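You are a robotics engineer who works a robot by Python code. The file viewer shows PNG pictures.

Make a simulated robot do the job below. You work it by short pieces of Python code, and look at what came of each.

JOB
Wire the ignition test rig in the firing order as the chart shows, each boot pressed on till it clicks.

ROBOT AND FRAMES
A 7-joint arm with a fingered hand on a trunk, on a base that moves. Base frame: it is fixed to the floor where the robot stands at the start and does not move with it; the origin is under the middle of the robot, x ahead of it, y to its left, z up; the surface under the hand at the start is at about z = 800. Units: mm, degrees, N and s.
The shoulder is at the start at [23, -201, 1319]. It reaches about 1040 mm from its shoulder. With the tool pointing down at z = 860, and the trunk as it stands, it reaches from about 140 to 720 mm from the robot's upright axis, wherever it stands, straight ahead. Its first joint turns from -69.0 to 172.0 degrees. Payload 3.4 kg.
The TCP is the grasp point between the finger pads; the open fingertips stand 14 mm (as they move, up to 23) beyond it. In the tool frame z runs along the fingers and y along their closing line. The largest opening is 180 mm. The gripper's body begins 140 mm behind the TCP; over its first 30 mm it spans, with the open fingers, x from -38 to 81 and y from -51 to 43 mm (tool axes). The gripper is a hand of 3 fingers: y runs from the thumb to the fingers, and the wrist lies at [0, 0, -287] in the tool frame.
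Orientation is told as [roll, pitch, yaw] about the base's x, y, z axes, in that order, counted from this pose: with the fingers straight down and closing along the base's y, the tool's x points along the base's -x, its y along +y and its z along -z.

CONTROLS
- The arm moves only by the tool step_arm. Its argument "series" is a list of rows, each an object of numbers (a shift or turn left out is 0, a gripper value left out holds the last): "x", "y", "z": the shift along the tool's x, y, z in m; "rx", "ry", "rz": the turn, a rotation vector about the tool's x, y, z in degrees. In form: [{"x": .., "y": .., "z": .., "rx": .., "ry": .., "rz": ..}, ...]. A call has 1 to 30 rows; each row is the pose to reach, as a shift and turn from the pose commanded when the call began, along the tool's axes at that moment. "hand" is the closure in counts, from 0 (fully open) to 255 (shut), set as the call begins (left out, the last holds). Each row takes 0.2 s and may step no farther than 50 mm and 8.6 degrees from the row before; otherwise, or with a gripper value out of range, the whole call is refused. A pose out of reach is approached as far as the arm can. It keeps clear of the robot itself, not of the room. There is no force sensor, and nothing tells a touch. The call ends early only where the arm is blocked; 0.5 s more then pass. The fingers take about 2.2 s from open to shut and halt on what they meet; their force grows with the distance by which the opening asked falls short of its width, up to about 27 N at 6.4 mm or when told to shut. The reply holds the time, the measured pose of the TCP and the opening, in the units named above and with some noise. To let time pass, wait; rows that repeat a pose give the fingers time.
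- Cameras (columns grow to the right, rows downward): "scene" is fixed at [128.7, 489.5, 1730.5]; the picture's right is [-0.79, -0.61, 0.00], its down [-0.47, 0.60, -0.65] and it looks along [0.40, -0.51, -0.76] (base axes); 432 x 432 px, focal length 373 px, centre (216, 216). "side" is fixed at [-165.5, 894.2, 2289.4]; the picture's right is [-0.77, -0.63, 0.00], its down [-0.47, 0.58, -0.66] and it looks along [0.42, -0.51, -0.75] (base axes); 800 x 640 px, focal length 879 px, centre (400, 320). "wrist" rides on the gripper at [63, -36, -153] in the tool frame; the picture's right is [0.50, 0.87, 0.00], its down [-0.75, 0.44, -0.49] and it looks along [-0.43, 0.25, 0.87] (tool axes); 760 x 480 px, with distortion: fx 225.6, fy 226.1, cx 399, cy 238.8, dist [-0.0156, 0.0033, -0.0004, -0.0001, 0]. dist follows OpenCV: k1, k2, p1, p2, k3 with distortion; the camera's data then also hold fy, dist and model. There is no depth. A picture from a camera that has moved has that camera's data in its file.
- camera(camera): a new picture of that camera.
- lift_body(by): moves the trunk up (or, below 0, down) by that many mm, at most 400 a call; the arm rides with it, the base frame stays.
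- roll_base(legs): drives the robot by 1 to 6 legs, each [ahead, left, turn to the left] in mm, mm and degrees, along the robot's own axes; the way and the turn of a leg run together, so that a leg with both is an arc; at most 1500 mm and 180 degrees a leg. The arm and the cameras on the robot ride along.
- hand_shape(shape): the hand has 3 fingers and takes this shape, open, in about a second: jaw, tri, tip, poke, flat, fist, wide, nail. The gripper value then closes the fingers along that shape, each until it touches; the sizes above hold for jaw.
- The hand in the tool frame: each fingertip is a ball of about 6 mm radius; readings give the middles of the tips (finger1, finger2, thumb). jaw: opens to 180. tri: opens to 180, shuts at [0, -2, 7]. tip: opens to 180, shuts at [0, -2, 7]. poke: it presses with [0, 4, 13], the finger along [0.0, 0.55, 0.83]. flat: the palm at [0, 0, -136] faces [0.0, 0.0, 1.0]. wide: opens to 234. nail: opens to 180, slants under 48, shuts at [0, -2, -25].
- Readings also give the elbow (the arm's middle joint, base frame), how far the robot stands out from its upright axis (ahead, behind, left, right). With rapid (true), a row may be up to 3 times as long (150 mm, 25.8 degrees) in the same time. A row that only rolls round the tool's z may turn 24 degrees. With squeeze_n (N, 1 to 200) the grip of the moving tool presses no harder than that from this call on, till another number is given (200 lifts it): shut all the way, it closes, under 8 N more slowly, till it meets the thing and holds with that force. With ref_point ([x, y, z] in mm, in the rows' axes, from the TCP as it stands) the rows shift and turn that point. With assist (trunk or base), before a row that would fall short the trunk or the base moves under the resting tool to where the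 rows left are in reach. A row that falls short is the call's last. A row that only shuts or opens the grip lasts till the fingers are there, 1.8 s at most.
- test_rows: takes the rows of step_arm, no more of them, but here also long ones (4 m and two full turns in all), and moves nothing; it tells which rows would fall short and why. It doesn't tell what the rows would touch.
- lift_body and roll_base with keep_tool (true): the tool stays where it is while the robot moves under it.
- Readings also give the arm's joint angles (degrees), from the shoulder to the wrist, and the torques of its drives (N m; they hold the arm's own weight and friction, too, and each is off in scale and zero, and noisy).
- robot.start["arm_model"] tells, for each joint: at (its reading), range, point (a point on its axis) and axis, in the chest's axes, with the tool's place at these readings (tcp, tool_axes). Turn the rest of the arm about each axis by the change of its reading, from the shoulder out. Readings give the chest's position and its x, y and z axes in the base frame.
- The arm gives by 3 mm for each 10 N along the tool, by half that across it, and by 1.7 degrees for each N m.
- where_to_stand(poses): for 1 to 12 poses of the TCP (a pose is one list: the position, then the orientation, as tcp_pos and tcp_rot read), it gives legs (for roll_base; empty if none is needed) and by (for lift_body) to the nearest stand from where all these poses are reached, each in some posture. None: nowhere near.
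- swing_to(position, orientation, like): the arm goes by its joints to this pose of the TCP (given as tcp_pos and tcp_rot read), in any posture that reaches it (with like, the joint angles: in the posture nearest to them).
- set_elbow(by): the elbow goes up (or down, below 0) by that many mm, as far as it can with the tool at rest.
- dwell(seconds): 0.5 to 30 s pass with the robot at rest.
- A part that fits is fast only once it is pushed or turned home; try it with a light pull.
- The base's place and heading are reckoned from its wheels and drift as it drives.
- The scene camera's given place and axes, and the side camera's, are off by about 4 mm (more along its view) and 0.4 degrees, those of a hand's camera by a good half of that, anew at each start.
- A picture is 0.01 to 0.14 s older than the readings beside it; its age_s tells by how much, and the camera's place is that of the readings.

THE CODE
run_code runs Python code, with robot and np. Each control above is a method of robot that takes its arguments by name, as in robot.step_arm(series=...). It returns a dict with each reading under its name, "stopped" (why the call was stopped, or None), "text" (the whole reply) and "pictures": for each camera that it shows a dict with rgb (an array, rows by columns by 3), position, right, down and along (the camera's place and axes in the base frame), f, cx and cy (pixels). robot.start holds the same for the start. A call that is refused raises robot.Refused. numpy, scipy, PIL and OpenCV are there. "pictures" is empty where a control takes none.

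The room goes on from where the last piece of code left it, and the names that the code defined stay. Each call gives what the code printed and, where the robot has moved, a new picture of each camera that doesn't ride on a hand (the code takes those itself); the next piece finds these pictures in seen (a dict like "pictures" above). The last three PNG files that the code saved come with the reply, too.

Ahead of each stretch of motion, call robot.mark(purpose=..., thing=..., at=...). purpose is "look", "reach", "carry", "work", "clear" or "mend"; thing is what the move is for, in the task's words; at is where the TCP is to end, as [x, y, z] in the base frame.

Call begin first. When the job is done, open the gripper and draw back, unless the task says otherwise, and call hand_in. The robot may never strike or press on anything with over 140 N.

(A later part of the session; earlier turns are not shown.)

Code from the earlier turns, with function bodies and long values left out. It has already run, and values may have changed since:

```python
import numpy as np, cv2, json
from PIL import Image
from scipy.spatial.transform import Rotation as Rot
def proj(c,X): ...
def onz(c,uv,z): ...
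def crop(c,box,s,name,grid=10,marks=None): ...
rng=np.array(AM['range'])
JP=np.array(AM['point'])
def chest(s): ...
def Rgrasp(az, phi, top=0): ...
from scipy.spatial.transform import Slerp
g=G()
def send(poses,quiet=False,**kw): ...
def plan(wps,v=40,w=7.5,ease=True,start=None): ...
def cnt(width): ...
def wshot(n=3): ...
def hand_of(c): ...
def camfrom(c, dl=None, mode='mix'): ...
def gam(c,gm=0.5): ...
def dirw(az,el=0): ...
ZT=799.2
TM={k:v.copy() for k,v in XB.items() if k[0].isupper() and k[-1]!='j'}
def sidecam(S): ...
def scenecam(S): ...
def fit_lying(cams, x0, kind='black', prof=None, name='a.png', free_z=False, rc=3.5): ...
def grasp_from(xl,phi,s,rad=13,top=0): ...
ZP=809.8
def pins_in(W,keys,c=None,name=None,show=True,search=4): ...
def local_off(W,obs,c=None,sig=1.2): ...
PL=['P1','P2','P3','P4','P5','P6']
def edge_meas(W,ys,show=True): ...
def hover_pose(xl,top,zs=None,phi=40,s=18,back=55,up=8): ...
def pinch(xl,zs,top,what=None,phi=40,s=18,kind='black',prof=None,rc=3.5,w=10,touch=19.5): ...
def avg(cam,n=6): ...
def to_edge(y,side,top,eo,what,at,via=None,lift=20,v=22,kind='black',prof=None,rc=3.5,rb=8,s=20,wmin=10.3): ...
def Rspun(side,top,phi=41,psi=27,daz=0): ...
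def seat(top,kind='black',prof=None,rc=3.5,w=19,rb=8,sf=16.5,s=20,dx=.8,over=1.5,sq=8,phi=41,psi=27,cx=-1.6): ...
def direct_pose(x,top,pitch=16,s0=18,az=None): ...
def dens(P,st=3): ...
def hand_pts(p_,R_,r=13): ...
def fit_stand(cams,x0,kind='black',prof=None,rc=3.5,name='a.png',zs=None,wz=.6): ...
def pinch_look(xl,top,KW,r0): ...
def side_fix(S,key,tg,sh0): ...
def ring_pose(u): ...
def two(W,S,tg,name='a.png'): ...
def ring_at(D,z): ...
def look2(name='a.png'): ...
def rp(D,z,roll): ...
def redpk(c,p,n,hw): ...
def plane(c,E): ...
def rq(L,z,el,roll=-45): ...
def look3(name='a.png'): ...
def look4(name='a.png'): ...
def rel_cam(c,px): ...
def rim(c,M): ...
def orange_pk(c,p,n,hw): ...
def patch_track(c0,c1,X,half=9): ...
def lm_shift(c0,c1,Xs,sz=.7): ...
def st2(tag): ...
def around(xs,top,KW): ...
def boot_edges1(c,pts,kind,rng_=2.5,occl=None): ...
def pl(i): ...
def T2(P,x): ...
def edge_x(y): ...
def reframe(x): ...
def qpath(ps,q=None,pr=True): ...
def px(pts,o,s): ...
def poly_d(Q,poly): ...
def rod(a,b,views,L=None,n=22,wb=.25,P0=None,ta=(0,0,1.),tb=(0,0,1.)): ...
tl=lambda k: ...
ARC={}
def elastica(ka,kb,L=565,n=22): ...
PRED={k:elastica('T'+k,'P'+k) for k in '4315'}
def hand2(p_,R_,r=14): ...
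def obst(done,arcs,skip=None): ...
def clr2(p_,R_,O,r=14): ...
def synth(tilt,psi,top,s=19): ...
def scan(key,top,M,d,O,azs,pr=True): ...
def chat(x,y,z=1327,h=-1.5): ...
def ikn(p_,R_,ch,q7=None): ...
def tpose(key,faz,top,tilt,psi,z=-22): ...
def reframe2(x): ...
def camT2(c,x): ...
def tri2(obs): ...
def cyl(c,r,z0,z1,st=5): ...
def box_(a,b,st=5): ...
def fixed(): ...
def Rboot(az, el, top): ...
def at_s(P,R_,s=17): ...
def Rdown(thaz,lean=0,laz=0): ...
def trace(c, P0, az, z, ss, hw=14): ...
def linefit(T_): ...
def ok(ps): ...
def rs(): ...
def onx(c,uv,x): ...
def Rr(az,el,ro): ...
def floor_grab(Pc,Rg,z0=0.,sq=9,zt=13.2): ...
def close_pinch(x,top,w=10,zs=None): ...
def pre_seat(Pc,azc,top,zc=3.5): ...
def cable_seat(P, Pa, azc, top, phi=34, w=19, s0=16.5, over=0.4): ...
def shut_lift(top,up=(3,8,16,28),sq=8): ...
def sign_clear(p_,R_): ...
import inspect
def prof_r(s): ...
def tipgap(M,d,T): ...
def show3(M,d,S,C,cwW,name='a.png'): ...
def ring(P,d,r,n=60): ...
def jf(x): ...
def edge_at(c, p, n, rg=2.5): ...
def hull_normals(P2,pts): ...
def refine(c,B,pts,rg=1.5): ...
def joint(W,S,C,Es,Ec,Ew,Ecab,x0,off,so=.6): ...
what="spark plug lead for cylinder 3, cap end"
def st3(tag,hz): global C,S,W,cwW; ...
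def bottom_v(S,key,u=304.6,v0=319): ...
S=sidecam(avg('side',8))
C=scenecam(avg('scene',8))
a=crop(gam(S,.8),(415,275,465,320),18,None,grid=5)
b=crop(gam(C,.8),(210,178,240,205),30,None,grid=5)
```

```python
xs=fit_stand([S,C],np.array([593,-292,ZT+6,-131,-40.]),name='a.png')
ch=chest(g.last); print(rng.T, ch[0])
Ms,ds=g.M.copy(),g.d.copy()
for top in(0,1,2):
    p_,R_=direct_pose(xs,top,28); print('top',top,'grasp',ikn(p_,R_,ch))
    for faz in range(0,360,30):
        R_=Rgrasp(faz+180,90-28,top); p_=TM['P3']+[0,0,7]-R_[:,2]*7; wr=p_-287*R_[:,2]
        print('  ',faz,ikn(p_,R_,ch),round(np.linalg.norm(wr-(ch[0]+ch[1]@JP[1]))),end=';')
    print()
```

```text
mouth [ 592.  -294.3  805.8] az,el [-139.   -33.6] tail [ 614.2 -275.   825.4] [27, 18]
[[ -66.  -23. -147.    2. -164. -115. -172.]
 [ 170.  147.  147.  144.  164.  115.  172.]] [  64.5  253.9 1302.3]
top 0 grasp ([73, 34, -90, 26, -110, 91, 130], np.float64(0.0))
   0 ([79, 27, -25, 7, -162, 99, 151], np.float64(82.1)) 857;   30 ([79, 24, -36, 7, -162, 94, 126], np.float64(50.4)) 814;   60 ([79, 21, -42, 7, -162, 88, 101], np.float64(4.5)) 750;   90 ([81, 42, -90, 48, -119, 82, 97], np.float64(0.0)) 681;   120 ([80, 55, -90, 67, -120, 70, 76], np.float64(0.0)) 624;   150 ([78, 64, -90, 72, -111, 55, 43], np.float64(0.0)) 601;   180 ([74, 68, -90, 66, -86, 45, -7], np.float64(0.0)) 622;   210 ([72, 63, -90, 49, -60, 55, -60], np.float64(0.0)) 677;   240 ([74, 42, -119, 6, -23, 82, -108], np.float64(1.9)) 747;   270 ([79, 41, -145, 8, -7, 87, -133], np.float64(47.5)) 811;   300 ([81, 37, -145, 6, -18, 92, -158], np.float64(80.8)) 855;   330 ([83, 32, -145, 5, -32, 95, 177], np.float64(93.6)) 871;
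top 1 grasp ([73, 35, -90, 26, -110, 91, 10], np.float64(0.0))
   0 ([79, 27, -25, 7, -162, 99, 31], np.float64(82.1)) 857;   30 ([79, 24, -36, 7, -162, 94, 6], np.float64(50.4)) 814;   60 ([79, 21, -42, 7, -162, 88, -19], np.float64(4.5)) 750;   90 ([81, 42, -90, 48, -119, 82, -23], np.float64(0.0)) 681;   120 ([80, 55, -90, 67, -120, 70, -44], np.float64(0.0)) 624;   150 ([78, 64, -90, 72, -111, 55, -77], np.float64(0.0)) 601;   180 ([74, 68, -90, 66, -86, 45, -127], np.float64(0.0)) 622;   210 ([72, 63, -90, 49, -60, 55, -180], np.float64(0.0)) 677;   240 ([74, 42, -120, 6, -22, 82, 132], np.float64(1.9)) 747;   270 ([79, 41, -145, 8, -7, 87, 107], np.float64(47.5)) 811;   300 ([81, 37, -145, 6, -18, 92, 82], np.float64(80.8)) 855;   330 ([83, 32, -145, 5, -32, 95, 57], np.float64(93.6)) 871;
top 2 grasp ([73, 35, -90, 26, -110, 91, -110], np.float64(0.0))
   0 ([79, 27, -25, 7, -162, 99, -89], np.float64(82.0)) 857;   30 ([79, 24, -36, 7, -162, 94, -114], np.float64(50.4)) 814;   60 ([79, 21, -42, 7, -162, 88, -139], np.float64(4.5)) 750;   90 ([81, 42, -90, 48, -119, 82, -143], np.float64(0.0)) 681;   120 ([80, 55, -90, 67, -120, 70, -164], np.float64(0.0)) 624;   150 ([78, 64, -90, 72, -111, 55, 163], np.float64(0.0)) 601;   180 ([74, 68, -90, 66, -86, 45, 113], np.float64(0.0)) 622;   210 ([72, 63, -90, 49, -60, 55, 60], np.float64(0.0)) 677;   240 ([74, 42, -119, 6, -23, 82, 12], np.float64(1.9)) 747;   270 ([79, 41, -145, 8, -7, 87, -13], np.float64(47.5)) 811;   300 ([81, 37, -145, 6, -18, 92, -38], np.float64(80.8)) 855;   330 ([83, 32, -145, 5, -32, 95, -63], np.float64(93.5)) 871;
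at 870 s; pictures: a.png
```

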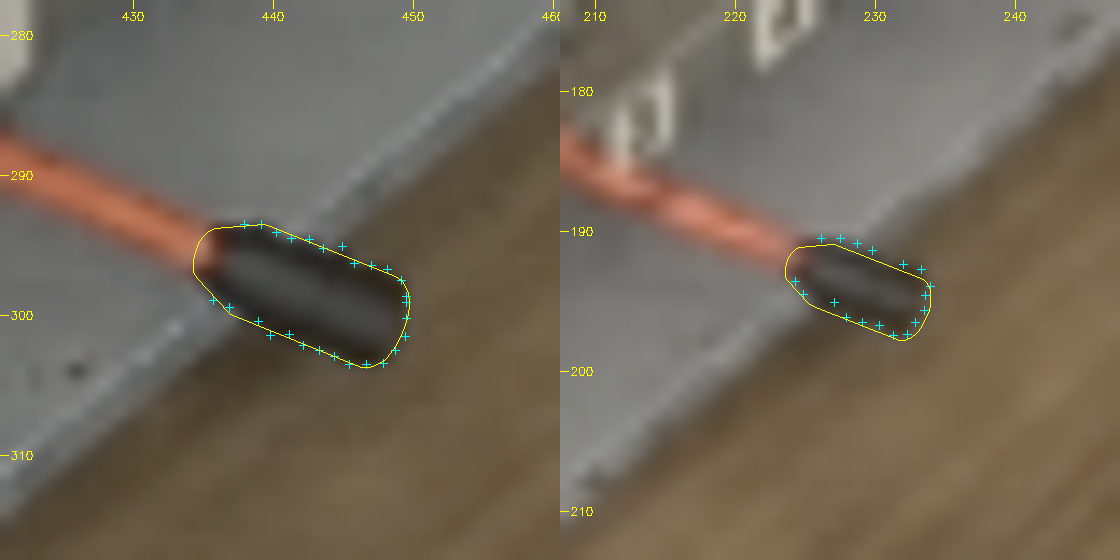

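```python
O=obst(g.done,ARC,'P3')
for top in(0,1):
    for faz in range(135,271,15):
        R_=Rgrasp(faz,118,top); p_=TM['P3']+[0,0,7]-R_[:,2]*7; wr=p_-287*R_[:,2]
        print(top,faz,ikn(p_,R_,ch),round(np.linalg.norm(wr-(ch[0]+ch[1]@JP[1]))),clr2(p_,R_,O)[:3])
for pt in(20,28,36):
    p_,R_=direct_pose(xs,1,pt); print(pt,clr2(p_,R_,obst(g.done,ARC))[:4])
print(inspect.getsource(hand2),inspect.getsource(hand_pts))
```

```text
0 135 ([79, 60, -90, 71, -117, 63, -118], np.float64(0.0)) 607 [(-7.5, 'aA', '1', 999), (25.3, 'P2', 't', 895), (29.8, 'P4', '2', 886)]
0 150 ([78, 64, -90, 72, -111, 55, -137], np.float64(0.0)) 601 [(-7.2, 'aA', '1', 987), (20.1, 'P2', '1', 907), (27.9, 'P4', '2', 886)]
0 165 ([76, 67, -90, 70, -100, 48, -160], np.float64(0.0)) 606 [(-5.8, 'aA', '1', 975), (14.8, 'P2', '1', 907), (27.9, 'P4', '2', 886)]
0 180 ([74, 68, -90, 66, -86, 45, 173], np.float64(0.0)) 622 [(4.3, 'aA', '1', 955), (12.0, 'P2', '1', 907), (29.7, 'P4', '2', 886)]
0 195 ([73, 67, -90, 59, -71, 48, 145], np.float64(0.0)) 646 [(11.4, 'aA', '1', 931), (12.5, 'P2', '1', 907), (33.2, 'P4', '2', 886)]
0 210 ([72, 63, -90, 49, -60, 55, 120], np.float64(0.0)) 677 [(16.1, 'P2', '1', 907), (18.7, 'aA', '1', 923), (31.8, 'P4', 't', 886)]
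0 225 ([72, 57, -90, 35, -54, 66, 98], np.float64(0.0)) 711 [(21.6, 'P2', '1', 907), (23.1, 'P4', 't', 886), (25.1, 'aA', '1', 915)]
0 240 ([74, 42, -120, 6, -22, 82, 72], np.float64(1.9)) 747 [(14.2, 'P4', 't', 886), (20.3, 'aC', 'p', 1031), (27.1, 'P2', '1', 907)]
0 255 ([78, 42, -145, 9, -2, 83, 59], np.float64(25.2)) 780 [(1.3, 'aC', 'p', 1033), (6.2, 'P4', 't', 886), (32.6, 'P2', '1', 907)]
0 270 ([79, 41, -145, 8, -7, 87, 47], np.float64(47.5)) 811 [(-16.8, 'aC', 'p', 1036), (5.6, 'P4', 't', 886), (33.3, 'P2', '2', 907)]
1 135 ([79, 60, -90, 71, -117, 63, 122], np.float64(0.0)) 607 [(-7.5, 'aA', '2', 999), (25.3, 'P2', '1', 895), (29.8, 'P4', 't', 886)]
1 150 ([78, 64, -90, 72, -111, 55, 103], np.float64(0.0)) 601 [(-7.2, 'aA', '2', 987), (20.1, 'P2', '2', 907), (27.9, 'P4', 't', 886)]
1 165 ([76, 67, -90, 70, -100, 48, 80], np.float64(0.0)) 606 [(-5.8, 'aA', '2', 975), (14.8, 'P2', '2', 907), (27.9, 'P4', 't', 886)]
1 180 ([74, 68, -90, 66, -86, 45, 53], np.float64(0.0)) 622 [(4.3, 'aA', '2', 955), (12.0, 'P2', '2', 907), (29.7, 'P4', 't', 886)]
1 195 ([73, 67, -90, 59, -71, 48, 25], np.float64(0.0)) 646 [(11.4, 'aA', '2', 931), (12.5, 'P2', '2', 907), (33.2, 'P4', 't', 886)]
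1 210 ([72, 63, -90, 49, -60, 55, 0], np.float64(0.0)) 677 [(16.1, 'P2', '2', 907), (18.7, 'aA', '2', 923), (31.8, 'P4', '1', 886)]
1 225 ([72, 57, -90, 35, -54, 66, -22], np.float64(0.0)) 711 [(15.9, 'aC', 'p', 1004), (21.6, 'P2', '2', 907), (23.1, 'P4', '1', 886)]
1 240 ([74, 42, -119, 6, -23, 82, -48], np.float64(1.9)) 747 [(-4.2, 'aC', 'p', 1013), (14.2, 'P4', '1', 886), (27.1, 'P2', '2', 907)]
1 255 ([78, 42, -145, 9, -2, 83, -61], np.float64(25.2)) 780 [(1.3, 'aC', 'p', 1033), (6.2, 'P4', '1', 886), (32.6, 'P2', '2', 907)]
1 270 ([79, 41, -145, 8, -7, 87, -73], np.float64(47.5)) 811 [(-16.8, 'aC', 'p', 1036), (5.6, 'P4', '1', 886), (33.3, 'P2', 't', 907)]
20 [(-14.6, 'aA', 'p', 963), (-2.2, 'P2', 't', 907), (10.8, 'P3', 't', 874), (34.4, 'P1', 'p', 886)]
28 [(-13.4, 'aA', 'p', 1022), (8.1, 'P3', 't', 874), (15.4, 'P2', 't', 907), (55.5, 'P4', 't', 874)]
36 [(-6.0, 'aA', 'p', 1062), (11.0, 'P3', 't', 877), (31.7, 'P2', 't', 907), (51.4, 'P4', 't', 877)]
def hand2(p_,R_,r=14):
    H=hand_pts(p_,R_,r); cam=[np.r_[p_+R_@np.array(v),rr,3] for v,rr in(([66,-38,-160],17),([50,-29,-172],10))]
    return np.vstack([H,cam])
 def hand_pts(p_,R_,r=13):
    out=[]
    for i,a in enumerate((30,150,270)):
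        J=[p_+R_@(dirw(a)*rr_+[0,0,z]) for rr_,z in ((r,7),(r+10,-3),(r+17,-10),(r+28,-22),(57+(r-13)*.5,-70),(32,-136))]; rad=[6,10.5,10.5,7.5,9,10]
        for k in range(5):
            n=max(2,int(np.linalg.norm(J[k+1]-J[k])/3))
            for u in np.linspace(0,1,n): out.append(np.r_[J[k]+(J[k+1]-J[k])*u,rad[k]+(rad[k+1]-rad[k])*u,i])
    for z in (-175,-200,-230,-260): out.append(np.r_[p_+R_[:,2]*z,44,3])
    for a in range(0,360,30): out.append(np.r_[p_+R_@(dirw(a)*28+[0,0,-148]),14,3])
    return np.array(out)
at 870 s; pictures: none, as the robot has not moved
```

```python
R_=g.RA; p_=g.pA-[0,0,11.5]
Rg1=direct_pose(xs,1,28)[1]; tw=np.degrees(Rot.from_matrix(R_.T@Rg1).as_rotvec()[2]); print(tw)
wps=[(p_+[1,7,18],R_),(p_+[4,30,55],R_),(p_+[8,52,120],R_),(np.array([755,75,1122.]),R_)]
ps=plan(wps,30,8,start=(p_,R_))
print([sign_clear(*a)[0] for a in ps]); O=obst(g.done,{**ARC,'F':PRED['3']},'T3'); print([clr2(*a,O,r=20)[0] for a in ps])
if ok([(p_,R_)]+ps):
    robot.mark(purpose="clear",thing=what,at=[755,75,1122])
    send([(p_,R_),(p_,R_)],hand=cnt(34),squeeze_n=8,quiet=True); send(ps)
S=sidecam(avg('side',8)); C=scenecam(avg('scene',8)); W=wshot(3); Image.fromarray(gam(W,.85)['rgb']).save('b.png')
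crop(gam(S,.8),(250,165,480,345),5,'a.png',grid=10)
```

```text
80.71776551945949
[np.float64(38.9), np.float64(38.5), np.float64(38.1), np.float64(37.2), np.float64(36.5), np.float64(38.0), np.float64(44.5), np.float64(49.4), np.float64(51.8)]
[(-10.0, 'aK', 't', 1033), (-1.0, 'aK', 't', 1020), (7.9, 'aK', 't', 1016), (14.3, 'aK', 't', 1023), (6.9, 'aK', '2', 1074), (-12.5, 'aK', '2', 1075), (9.3, 'aK', '2', 1076), (22.7, 'aK', '2', 1077), (29.2, 'aK', '2', 1077)]
t 873.3 pos [ 752.3   74.4 1123. ] err [-2.7 -0.6  1. ] rot [-0.2  0.  -0.1] w 33.2 stop None
  q [100.8, 11.5, -94.2, 55.1, -114.6, 106.5, -38.4] tau [31.3, -1.01, 7.96, 0.45, 0.47, -0.01, 0.07] elbow [439.7, -9.2, 1368.3] tips [[20.5, 11.4, 7.1], [-19.4, 11.5, 6.4], [0.3, -22.9, 8.0]] chest [64.0, 255.3, 1302.2]
at 873 s; pictures: scene, side, b.png, a.png
```

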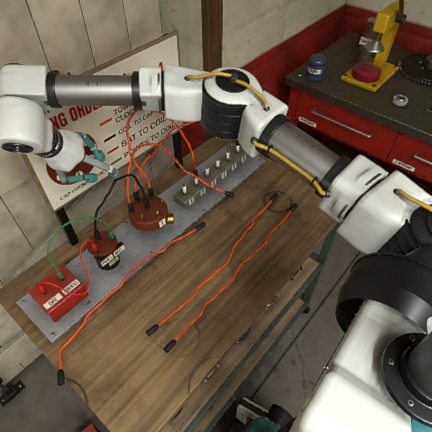

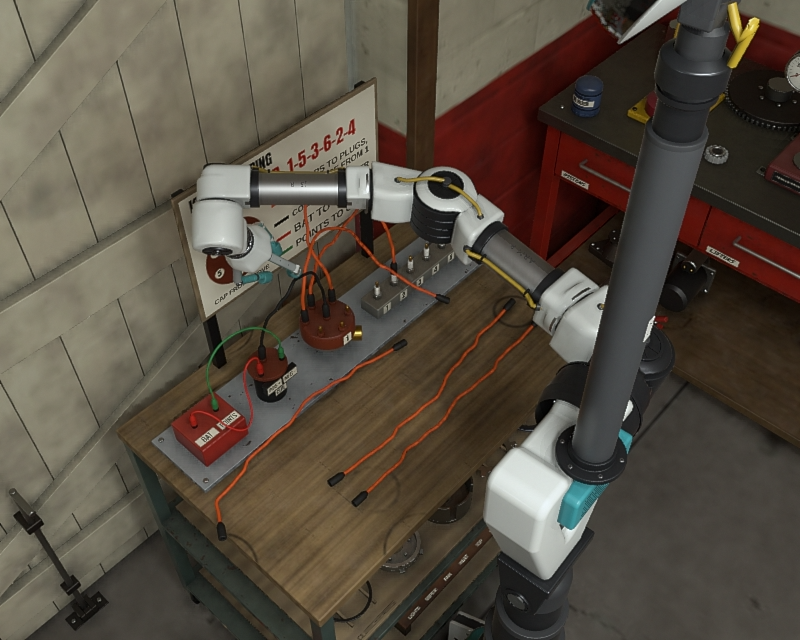

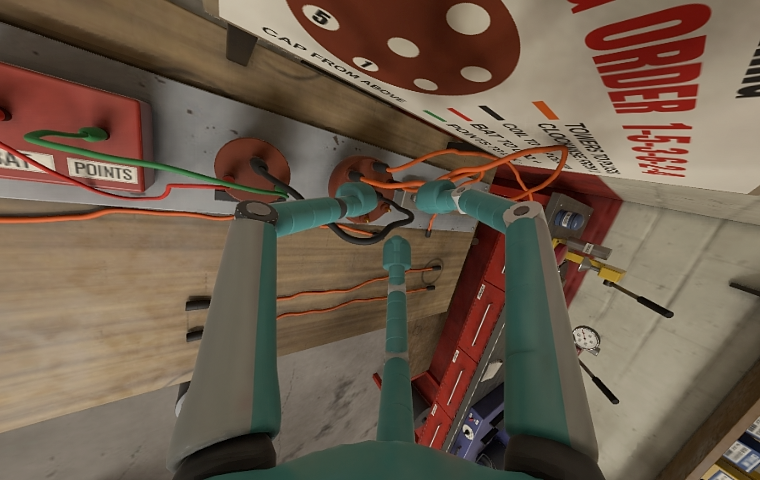

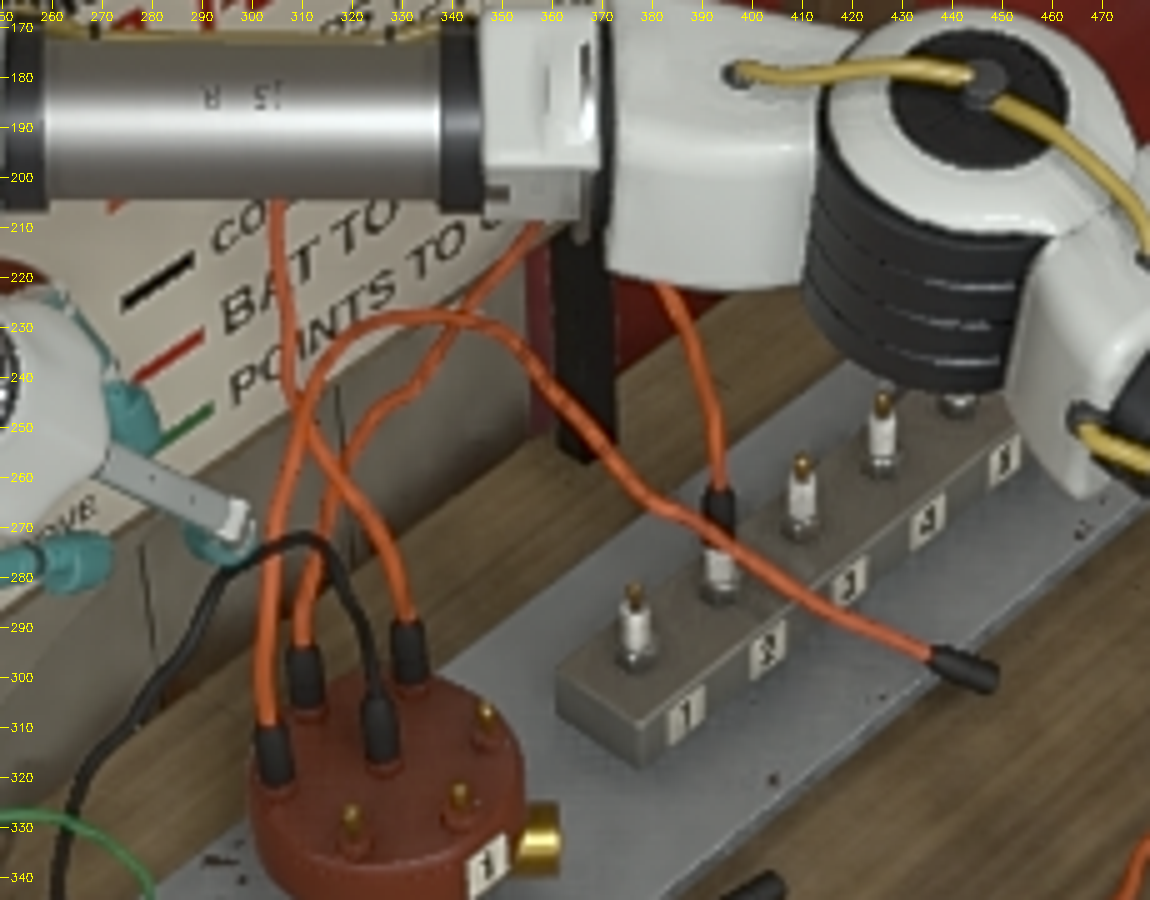

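```python
cwW=camfrom(W)
crop(gam(cwW,.75),(320,130,590,260),6,'a.png',grid=10)
crop(gam(C,.8),(85,100,245,230),8,'b.png',grid=10)
xs=fit_stand([S,C],xs,name=None)
print(proj(cwW,xs[:3]))
```

```text
mouth [ 592.  -294.3  805.8] az,el [-139.   -33.6] tail [ 614.2 -275.   825.4] [27, 18]
[426.94008266 236.26990317]
at 873 s; pictures: a.png, b.png
```

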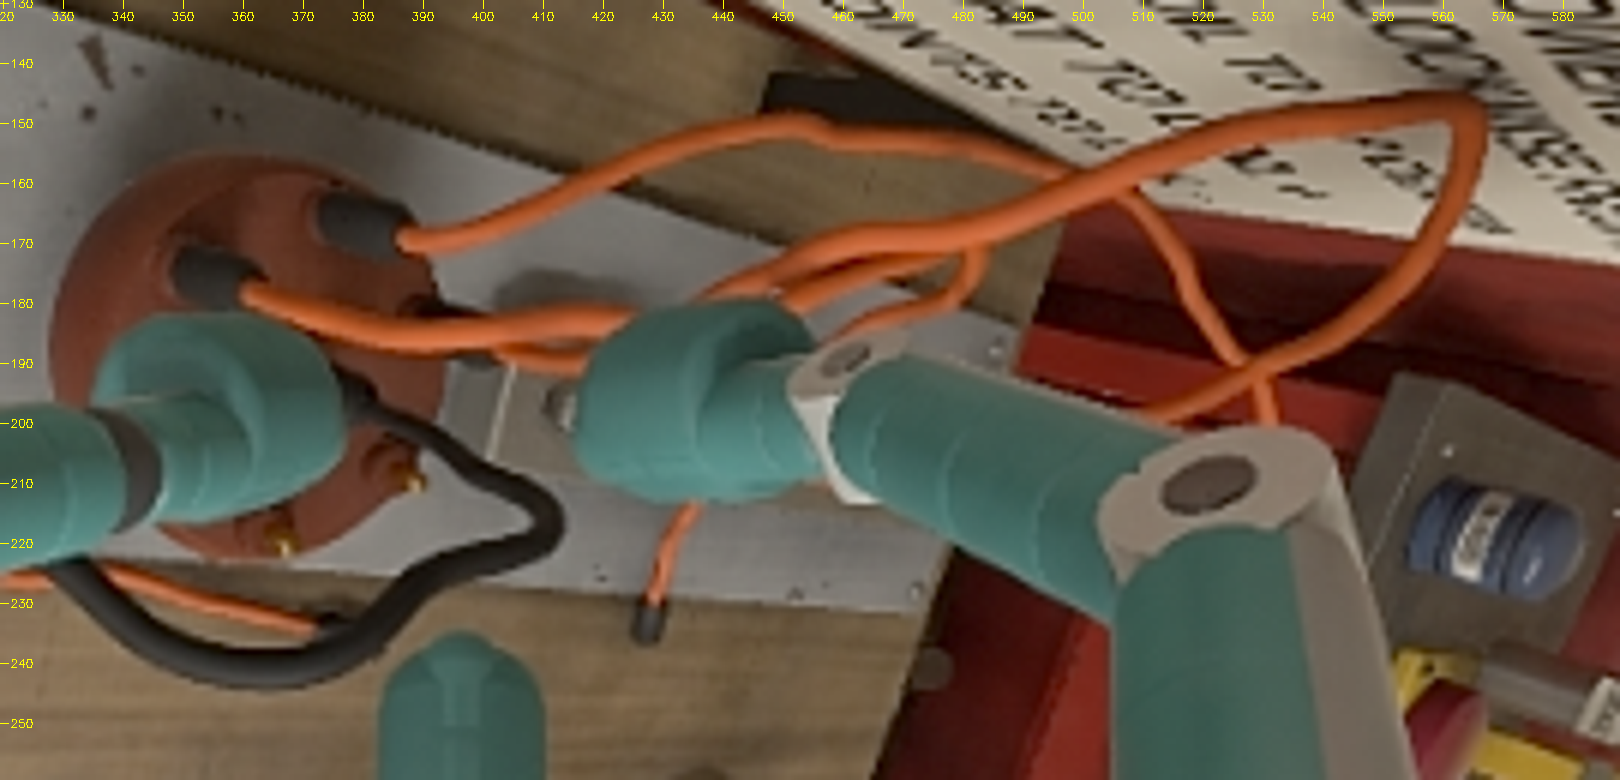

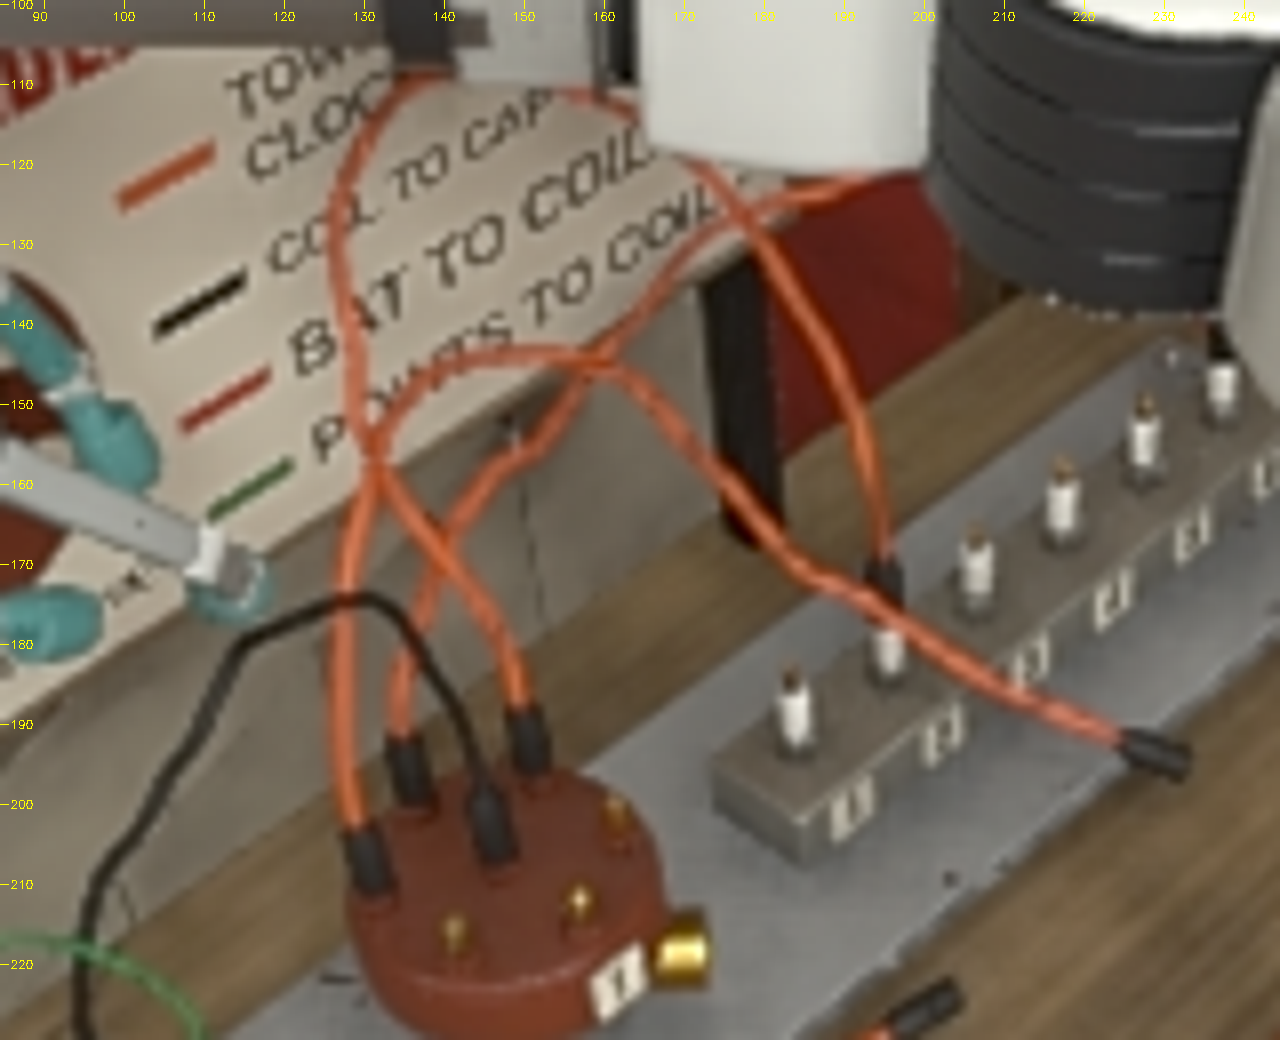

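```python
Fs=[(303.3,310),(302.5,295),(304,275),(307,260),(311,245),(317,234),(325,229),(335,227.7),(345,229),(352,233),(360,242.5),(370,254),(380,265),(388,268.5),(400,276),(410,284),(422,290),(435.5,295.7)]
Fc=[(128.5,202.5),(127,190),(127.3,178),(129,165),(132,154),(137,147.5),(145,144.5),(153,143.7),(161,145.5),(168,151.5),(175,160),(184,170.5),(192,174.5),(200,180),(210,186),(224.3,192)]
Fw=[(360,178),(372,182),(385,185),(400,185),(415,183.5),(452,178.5),(465,174),(478,172),(482,175),(478,179),(470,181.5),(460,185),(433.5,215),(430,222),(428,230)]
db=dirw(xs[3],xs[4]); tailF=xs[:3]-db*35.3
P0=np.array([TM['T3']+[0,0,24],[755,0,990],[755,-40,1035],[740,-110,1030],[700,-180,950],[650,-240,870],tailF])
PF=rod(TM['T3']+[0,0,24],tailF,[(S,Fs),(C,Fc,.5),(cwW,Fw,.7)],P0=P0,tb=-db); print(PF.round())
As=[(331,289),(328,278),(322,266),(315,254),(308,243),(306.5,228),(305,215),(305,205),(382,222),(388,233),(392,248),(393.3,262)]
Ac=[(150,187.5),(147,179),(141,169.5),(135,162),(130,155),(128.5,142),(126.3,130),(128,120),(132,113),(137,109.5),(160,112),(172,120),(180,130),(188,143),(193,155),(194.7,169)]
Aw=[(403,188),(413,190),(437,179),(450,173),(463,169.5),(480,168),(500,160),(520,152.5),(540,148.5),(560,146.5),(565,152),(561,166),(552,178),(540,186),(525,194),(512,200)]
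P0=np.array([TM['T2']+[0,0,24],[760,-55,1000],[780,-30,1060],[790,-40,1130],[770,-100,1160],[730,-190,1100],[708,-230,1000],TM['P2']+[0,0,24]])
PA=rod(TM['T2']+[0,0,24],TM['P2']+[0,0,24],[(S,As),(C,Ac,.5),(cwW,Aw,.7)],L=565,P0=P0); print(PA.round())
Ks=[(325.5,303),(324.5,294),(321,283),(316,274.5),(309,272),(300,275.5),(293,281),(288,292),(279,305),(268,318),(263,330),(261,343)]
Kc_=[(145,198),(142.5,190),(138,181),(133,175.5),(128,174.5),(121,177),(115,180),(111,189),(104,199),(97.5,208),(95,217),(94.5,228)]
Kw=[(381,196),(391,201),(400,208),(408,212),(411,217),(407,221),(395,225.5),(386,231),(378,238),(365,241),(350,239),(339,232),(331,224)]
PK=rod(TM['CC']+[0,0,24],TM['HT']+[0,0,24],[(S,Ks),(C,Kc_,.5),(cwW,Kw,.7)],L=364,n=14,P0=ARC['K']); print(PK.round())
D=np.linalg.norm(dens(PF,2)[:,None]-dens(PA,2)[None],axis=2); i=np.unravel_index(D.argmin(),D.shape); print(D.min(),dens(PF,2)[i[0]],dens(PA,2)[i[1]])
```

```text
len 562.0 cost 55.1
[[ 757.    9.  943.]
 [ 759.    8.  968.]
 [ 760.    3.  993.]
 [ 765.   -8. 1015.]
 [ 771.  -24. 1034.]
 [ 778.  -44. 1049.]
 [ 787.  -66. 1057.]
 [ 794.  -90. 1057.]
 [ 796. -115. 1051.]
 [ 792. -138. 1041.]
 [ 789. -160. 1028.]
 [ 785. -178. 1010.]
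 [ 779. -192.  989.]
 [ 772. -201.  967.]
 [ 761. -208.  944.]
 [ 748. -213.  923.]
 [ 732. -218.  904.]
 [ 713. -230.  890.]
 [ 694. -239.  876.]
 [ 674. -245.  861.]
 [ 654. -252.  848.]
 [ 633. -263.  837.]
 [ 614. -275.  825.]]
len 564.0 cost 38.4
[[ 748.  -68.  943.]
 [ 752.  -69.  968.]
 [ 762.  -69.  991.]
 [ 774.  -67. 1014.]
 [ 785.  -63. 1036.]
 [ 795.  -61. 1059.]
 [ 802.  -70. 1082.]
 [ 815.  -83. 1100.]
 [ 827. -100. 1116.]
 [ 836. -120. 1128.]
 [ 839. -145. 1133.]
 [ 833. -170. 1129.]
 [ 821. -191. 1121.]
 [ 806. -209. 1109.]
 [ 792. -223. 1093.]
 [ 778. -233. 1074.]
 [ 763. -238. 1054.]
 [ 749. -240. 1032.]
 [ 736. -241. 1009.]
 [ 724. -243.  987.]
 [ 715. -242.  963.]
 [ 709. -239.  938.]
 [ 706. -237.  912.]]
len 366.0 cost 63.2
[[ 730.  -28.  943.]
 [ 731.  -29.  969.]
 [ 731.  -25.  995.]
 [ 732.  -18. 1021.]
 [ 733.   -9. 1045.]
 [ 734.   10. 1064.]
 [ 733.   34. 1074.]
 [ 727.   58. 1085.]
 [ 719.   81. 1081.]
 [ 726.   95. 1061.]
 [ 737.  107. 1041.]
 [ 748.  119. 1020.]
 [ 754.  129.  997.]
 [ 758.  136.  972.]
 [ 761.  140.  946.]]
6.921543430735311 [ 786.3578213   -63.45277655 1056.1576467 ] [ 792.06141105  -61.62406702 1052.68883582]
at 873 s; pictures: none, as the robot has not moved
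```

```python
ARC0=dict(ARC); ARC['A']=PA; ARC['K']=PK
def terrain(H):
    # clearance of hand spheres to bench, plate and plug bar
    ex=np.array([edge_x(y) for y in H[:,1]]); cb=H[:,2]-ZT-H[:,3]; dx=np.clip(ex-H[:,0],0,None); dz=np.clip(H[:,2]-ZP,0,None); cp=np.hypot(dx,dz)-H[:,3]
    xb=712+(H[:,1]+181.5)*.1148-22; dy=np.clip(H[:,1]+153,0,None); cq=np.linalg.norm([np.clip(xb-H[:,0],0,None),dy,np.clip(H[:,2]-ZP-32,0,None)],axis=0)-H[:,3]
    return [(round(float(c.min()),1),'12tp'[int(H[c.argmin(),4])]) for c in(cb,cp,cq)]
O=obst(g.done,{**ARC,'F':PF[:-2]})
for pt in(16,22,28,34):
    for s0 in(18,21):
        p_,R_=direct_pose(xs,1,pt,s0); print(pt,s0,terrain(hand2(p_,R_,18)),terrain(hand2(p_,R_,12.5))[:2],clr2(p_,R_,O,18)[:3])
```

```text
16 18 [(4.6, '2'), (-6.0, 't'), (-7.6, 't')] [(6.4, '2'), (-4.2, 't')] [(-11.1, 'P2', 't', 907), (-8.6, 'aA', 'p', 948), (5.1, 'aF', 'p', 1013)]
16 21 [(6.3, '2'), (-4.3, 't'), (-7.1, 't')] [(8.1, '2'), (-2.5, 't')] [(-12.4, 'P2', 't', 907), (-9.7, 'aA', 't', 912), (3.6, 'aF', 'p', 1013)]
22 18 [(5.5, '2'), (-5.1, 't'), (-2.0, 't')] [(7.1, '2'), (-3.5, 't')] [(-5.9, 'aA', 'p', 955), (2.2, 'P2', 't', 907), (8.4, 'P3', 't', 874)]
22 21 [(7.2, '2'), (-3.4, 't'), (-2.1, 't')] [(8.7, '2'), (-1.9, 't')] [(-5.9, 'aA', 'p', 959), (0.6, 'P2', 't', 907), (8.1, 'P3', 't', 874)]
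28 18 [(6.3, '2'), (-4.3, 't'), (3.1, 't')] [(7.6, '2'), (-3.0, 't')] [(2.6, 'aA', 'p', 963), (6.3, 'P3', 't', 874), (15.2, 'P2', 't', 907)]
28 21 [(8.0, '2'), (-2.6, 't'), (2.8, 't')] [(9.3, '2'), (-1.3, 't')] [(1.8, 'aA', 'p', 963), (5.6, 'P3', 't', 874), (13.4, 'P2', 't', 907)]
34 18 [(7.2, '2'), (-3.4, 't'), (7.8, 't')] [(8.2, '2'), (-2.4, 't')] [(8.0, 'P3', 't', 877), (15.4, 'aA', 'p', 963), (27.5, 'P2', 't', 907)]
34 21 [(8.8, '2'), (-1.8, 't'), (7.3, 't')] [(9.9, '2'), (-0.7, 't')] [(6.8, 'P3', 't', 877), (14.3, 'aA', 'p', 963), (25.5, 'P2', 't', 907)]
at 873 s; pictures: none, as the robot has not moved
```

```python
def dpose(x,top,pt,s0,roll_):
    p_,R_=direct_pose(x,top,pt,s0); db=dirw(x[3],x[4]); Q=Rot.from_rotvec(db*np.radians(roll_)).as_matrix(); c0=x[:3]-db*s0
    return c0+Q@(p_-c0),Q@R_
for rl in(-20,-12,12,20):
    for pt in(24,30):
        p_,R_=dpose(xs,1,pt,19.5,rl); print(rl,pt,terrain(hand2(p_,R_,18)),terrain(hand2(p_,R_,12.5))[:2],clr2(p_,R_,O,18)[:3],ikn(p_,R_,ch))
```

```text
-20 24 [(1.4, 't'), (-9.2, 't'), (-8.5, 't')] [(4.1, 't'), (-6.5, 't')] [(-28.9, 'aA', 'p', 982), (-1.1, 'P2', 't', 907), (11.6, 'aF', 't', 875)] ([71, 24, -37, 7, -162, 96, -20], np.float64(20.6))
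-20 30 [(3.1, 't'), (-7.5, 't'), (-7.4, 't')] [(5.6, 't'), (-5.0, 't')] [(-20.5, 'aA', 'p', 1010), (7.3, 'P3', 't', 874), (11.0, 'P2', 'p', 907)] ([71, 26, -31, 7, -162, 96, -21], np.float64(15.3))
-12 24 [(3.8, 't'), (-6.8, 't'), (-7.3, 't')] [(6.1, 't'), (-4.5, 't')] [(-18.3, 'aA', 'p', 959), (1.0, 'P2', 't', 907), (11.1, 'P3', 't', 874)] ([71, 23, -38, 7, -162, 95, -12], np.float64(9.2))
-12 30 [(4.9, 't'), (-5.7, 't'), (-3.0, 't')] [(6.9, 't'), (-3.7, 't')] [(-9.3, 'aA', 'p', 985), (5.7, 'P3', 't', 874), (14.1, 'P2', 't', 907)] ([73, 26, -71, 5, -124, 92, -13], np.float64(2.3))
12 24 [(3.8, '2'), (-1.1, 't'), (7.5, 't')] [(6.1, '2'), (-0.5, 't')] [(7.9, 'P3', 't', 874), (9.9, 'aA', 'p', 936), (11.4, 'P2', 't', 907)] ([73, 34, -90, 32, -116, 92, 26], np.float64(0.0))
12 30 [(4.9, '2'), (-0.3, 't'), (12.4, 't')] [(6.9, '2'), (0.0, 't')] [(11.5, 'P3', 't', 880), (20.7, 'aA', 'p', 959), (23.5, 'P2', 't', 907)] ([73, 41, -90, 42, -113, 89, 29], np.float64(0.0))
20 24 [(1.4, '2'), (0.2, '2'), (13.0, 't')] [(4.1, '2'), (0.8, 't')] [(11.5, 'P3', 't', 880), (15.3, 'P2', 't', 907), (16.9, 'aA', 'p', 936)] ([73, 36, -90, 37, -119, 92, 37], np.float64(0.0))
20 30 [(3.1, '2'), (1.7, 't'), (17.7, 't')] [(5.6, '2'), (1.4, 't')] [(16.4, 'P3', 't', 886), (27.2, 'P2', 't', 907), (28.4, 'aA', 'p', 936)] ([73, 43, -90, 48, -117, 88, 40], np.float64(0.0))
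at 873 s; pictures: none, as the robot has not moved
```

```python
what="spark plug lead for cylinder 3, plug end"
pg,Rg=dpose(xs,1,28,19.5,16); ph=pg-Rg[:,2]*58+[0,0,6]
tw=np.degrees(Rot.from_matrix(g.R.T@Rg).as_rotvec()[2]); Sf=Slerp([0,1],Rot.from_matrix([g.R,Rg]))
wps=[([670,70,1125],Sf(.12).as_matrix()),([605,-30,1075],Sf(.45).as_matrix()),([605,-190,950],Sf(.9).as_matrix()),(ph,Rg)]
ps=plan(wps,42,7.5); O=obst(g.done,{**ARC,'F':PF[:-2]})
print(pg.round(),ph.round()); print([clr2(*a,O,r=20)[0][:2] for a in ps]); print([sign_clear(*a)[0] for a in ps][:4]); qpath(ps)
if ok(ps) and min(clr2(*a,O,r=20)[0][0] for a in ps)>3:
    robot.mark(purpose="reach",thing=what,at=list(pg.round())); send(ps,hand=cnt(26))
    W=wshot(4); cw=camfrom(W); Image.fromarray(gam(W,.85)['rgb']).save('b.png'); xs2=fit_stand([cw,S],xs,name='a.png')
```

```text
[ 606. -281.  823.] [ 623. -257.  879.]
[(25.4, 'aK'), (26.1, 'aK'), (39.7, 'aK'), (48.4, 'aK'), (55.6, 'aK'), (61.3, 'aK'), (61.8, 'aK'), (62.8, 'aK'), (62.5, 'aK'), (70.0, 'aK'), (87.4, 'aK'), (86.3, 'aK'), (70.2, 'aA'), (44.7, 'aA'), (15.2, 'aA'), (8.7, 'aA'), (8.4, 'aA')]
[np.float64(72.9), np.float64(109.8), np.float64(130.3), np.float64(143.8)]
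[[ 101   14  -94   60 -114  108  -33    0]
 [ 103   19  -98   74 -106  113  -12    0]
 [ 105   24 -102   80 -102  113    4    0]
 [ 102   31 -103   82 -103  112   16    0]
 [  99   35 -104   78 -104  110   24    0]
 [  96   39 -104   73 -105  107   32    0]
 [  91   41 -104   65 -105  102   38    0]
 [  86   41 -104   53 -106   95   38    0]
 [  83   39 -103   45 -105   92   36    0]] [  83   39 -103   45 -105   92   36    0]
t 877.2 pos [ 618.8 -258.4  880.7] err [-3.7 -1.8  1.9] rot [-0.1  0.2  0.2] w 25.4 stop None
  q [89.8, 37.5, -120.0, 47.0, -92.9, 86.8, 38.6] tau [28.71, -0.07, 6.8, -0.37, 0.51, -0.03, 0.16] elbow [378.7, -173.0, 1283.8] tips [[17.2, 10.8, 7.9], [-16.0, 10.1, 7.1], [-0.4, -19.2, 6.9]] chest [63.9, 251.4, 1302.8]
mouth [ 595.3 -293.9  805.9] az,el [-145.6  -29.4] tail [ 620.6 -276.5  823.2] [43, 24]
at 877 s; pictures: scene, side, b.png, a.png
```

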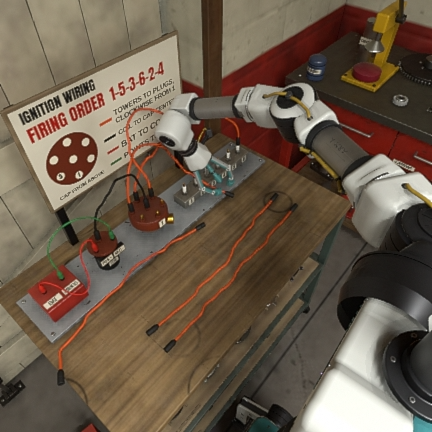

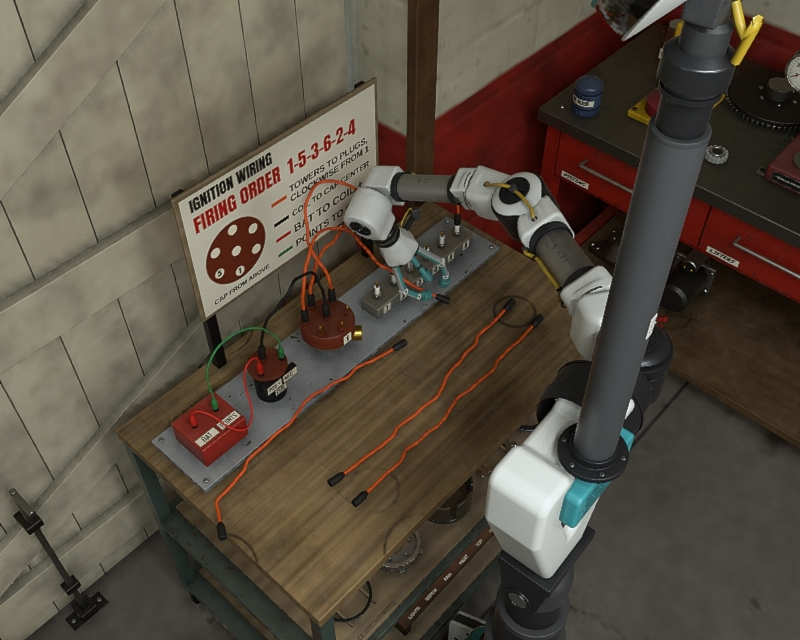

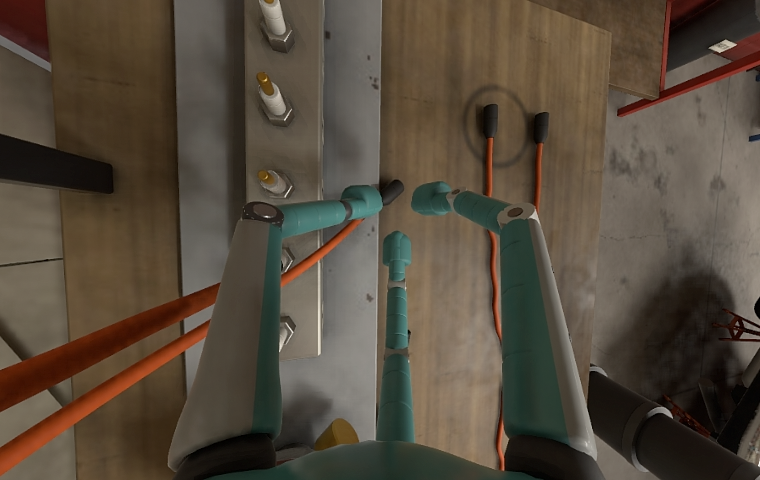

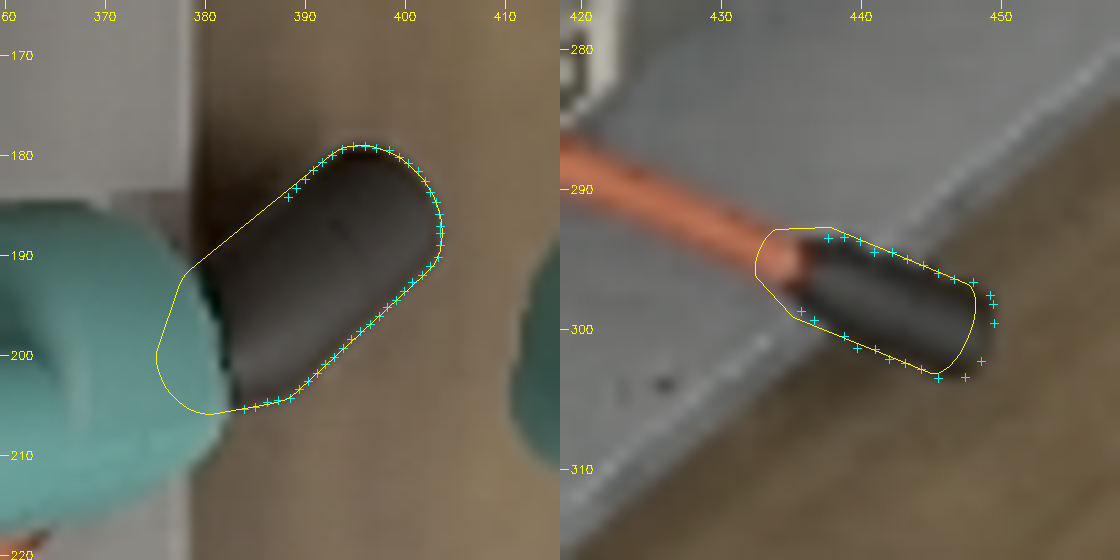

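```python
print([ (k['tcp_pos']-p).round(1).tolist() for p,R,k in g.log[-14:]])
obs,ims=pins_in(W,['P3','P4','P5'],cw); off=local_off(W,obs,cw,sig=3); print('off',off, hand_of(W)[0]-g.p)
print('edge',edge_meas(W,np.arange(-420,-150,5),False))
O=obst(g.done,{**ARC,'F':PF[:-2]})
for rl in(16,22,28):
  for pt in (28,33):
    for s0 in(19.5,22):
        p_,R_=dpose(xs2,1,pt,s0,rl); print(rl,pt,s0,terrain(hand2(p_-off,R_,18)),terrain(hand2(p_-off,R_,12.5))[:2],clr2(p_-off,R_,O,18)[:2])
crop(gam(cw,.7),(300,150,460,290),7,'b.png',grid=10)
```

```text
[[-0.8, -1.6, 0.3], [-1.3, -1.3, -0.9], [-0.3, -1.3, -0.1], [4.0, 10.5, 25.4], [-2.9, -1.2, 0.3], [-1.4, -1.9, 1.8], [-2.7, -0.9, -0.3], [-1.4, -0.3, 2.6], [-1.2, -0.9, 3.8], [-1.7, 1.4, 8.0], [-1.6, -1.9, -3.3], [-0.4, -2.1, 1.1], [-2.7, -0.6, 1.0], [-3.7, -1.8, 1.9]]
  P3 [-4.5   3.78] 1.0 0.22;  P4 [-5.84  2.67] 1.0 0.45;
off [2.74613122 2.32681542 1.00204281] [-1.89334674  0.28180406  2.51060087]
edge 2.0
16 28 19.5 [(0.1, '2'), (-4.7, '2'), (7.2, 't')] [(2.6, '2'), (-3.6, '2')] [(1.5, 'aA', 'p', 951), (4.6, 'P3', 't', 874)]
16 28 22 [(1.3, '2'), (-5.4, '2'), (6.6, 't')] [(3.8, '2'), (-4.2, '2')] [(1.3, 'aA', 'p', 955), (2.9, 'P3', 't', 877)]
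16 33 19.5 [(1.5, '2'), (-3.2, '2'), (11.4, 't')] [(3.9, '2'), (-2.5, '2')] [(9.2, 'P3', 't', 880), (11.8, 'aA', 'p', 955)]
16 33 22 [(2.7, '2'), (-4.2, '2'), (10.7, 't')] [(5.1, '2'), (-3.1, '2')] [(7.5, 'P3', 't', 883), (11.1, 'aA', 'p', 959)]
22 28 19.5 [(-1.8, '2'), (-7.5, '2'), (11.5, 't')] [(1.1, '2'), (-6.2, '2')] [(7.7, 'aA', 'p', 928), (8.1, 'P3', 't', 880)]
22 28 22 [(-0.6, '2'), (-8.6, '2'), (10.9, 't')] [(2.3, '2'), (-6.4, '2')] [(6.5, 'P3', 't', 880), (7.4, 'aA', 'p', 932)]
22 33 19.5 [(-0.4, '2'), (-6.1, '2'), (15.6, 't')] [(2.3, '2'), (-4.5, '2')] [(13.1, 'P3', 't', 883), (17.4, 'aA', 'p', 936)]
22 33 22 [(0.8, '2'), (-6.8, '2'), (14.8, 't')] [(3.5, '2'), (-5.2, '2')] [(11.4, 'P3', 't', 886), (16.5, 'aA', 'p', 936)]
28 28 19.5 [(-3.5, '2'), (-9.8, '2'), (15.8, 't')] [(-0.3, '2'), (-8.9, '2')] [(11.9, 'P3', 't', 883), (12.7, 'aA', 'p', 928)]
28 28 22 [(-2.3, '2'), (-10.5, '2'), (15.1, 't')] [(0.9, '2'), (-8.7, '2')] [(10.4, 'P3', 't', 883), (12.5, 'aA', 'p', 928)]
28 33 19.5 [(-2.2, '2'), (-8.9, '2'), (19.7, 't')] [(0.8, '2'), (-7.0, '2')] [(17.2, 'P3', 't', 886), (22.7, 'aA', 'p', 932)]
28 33 22 [(-0.9, '2'), (-9.5, '2'), (18.9, 't')] [(2.1, '2'), (-7.2, '2')] [(15.8, 'P3', 't', 886), (22.0, 'aA', 'p', 936)]
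at 877 s; pictures: b.png
```

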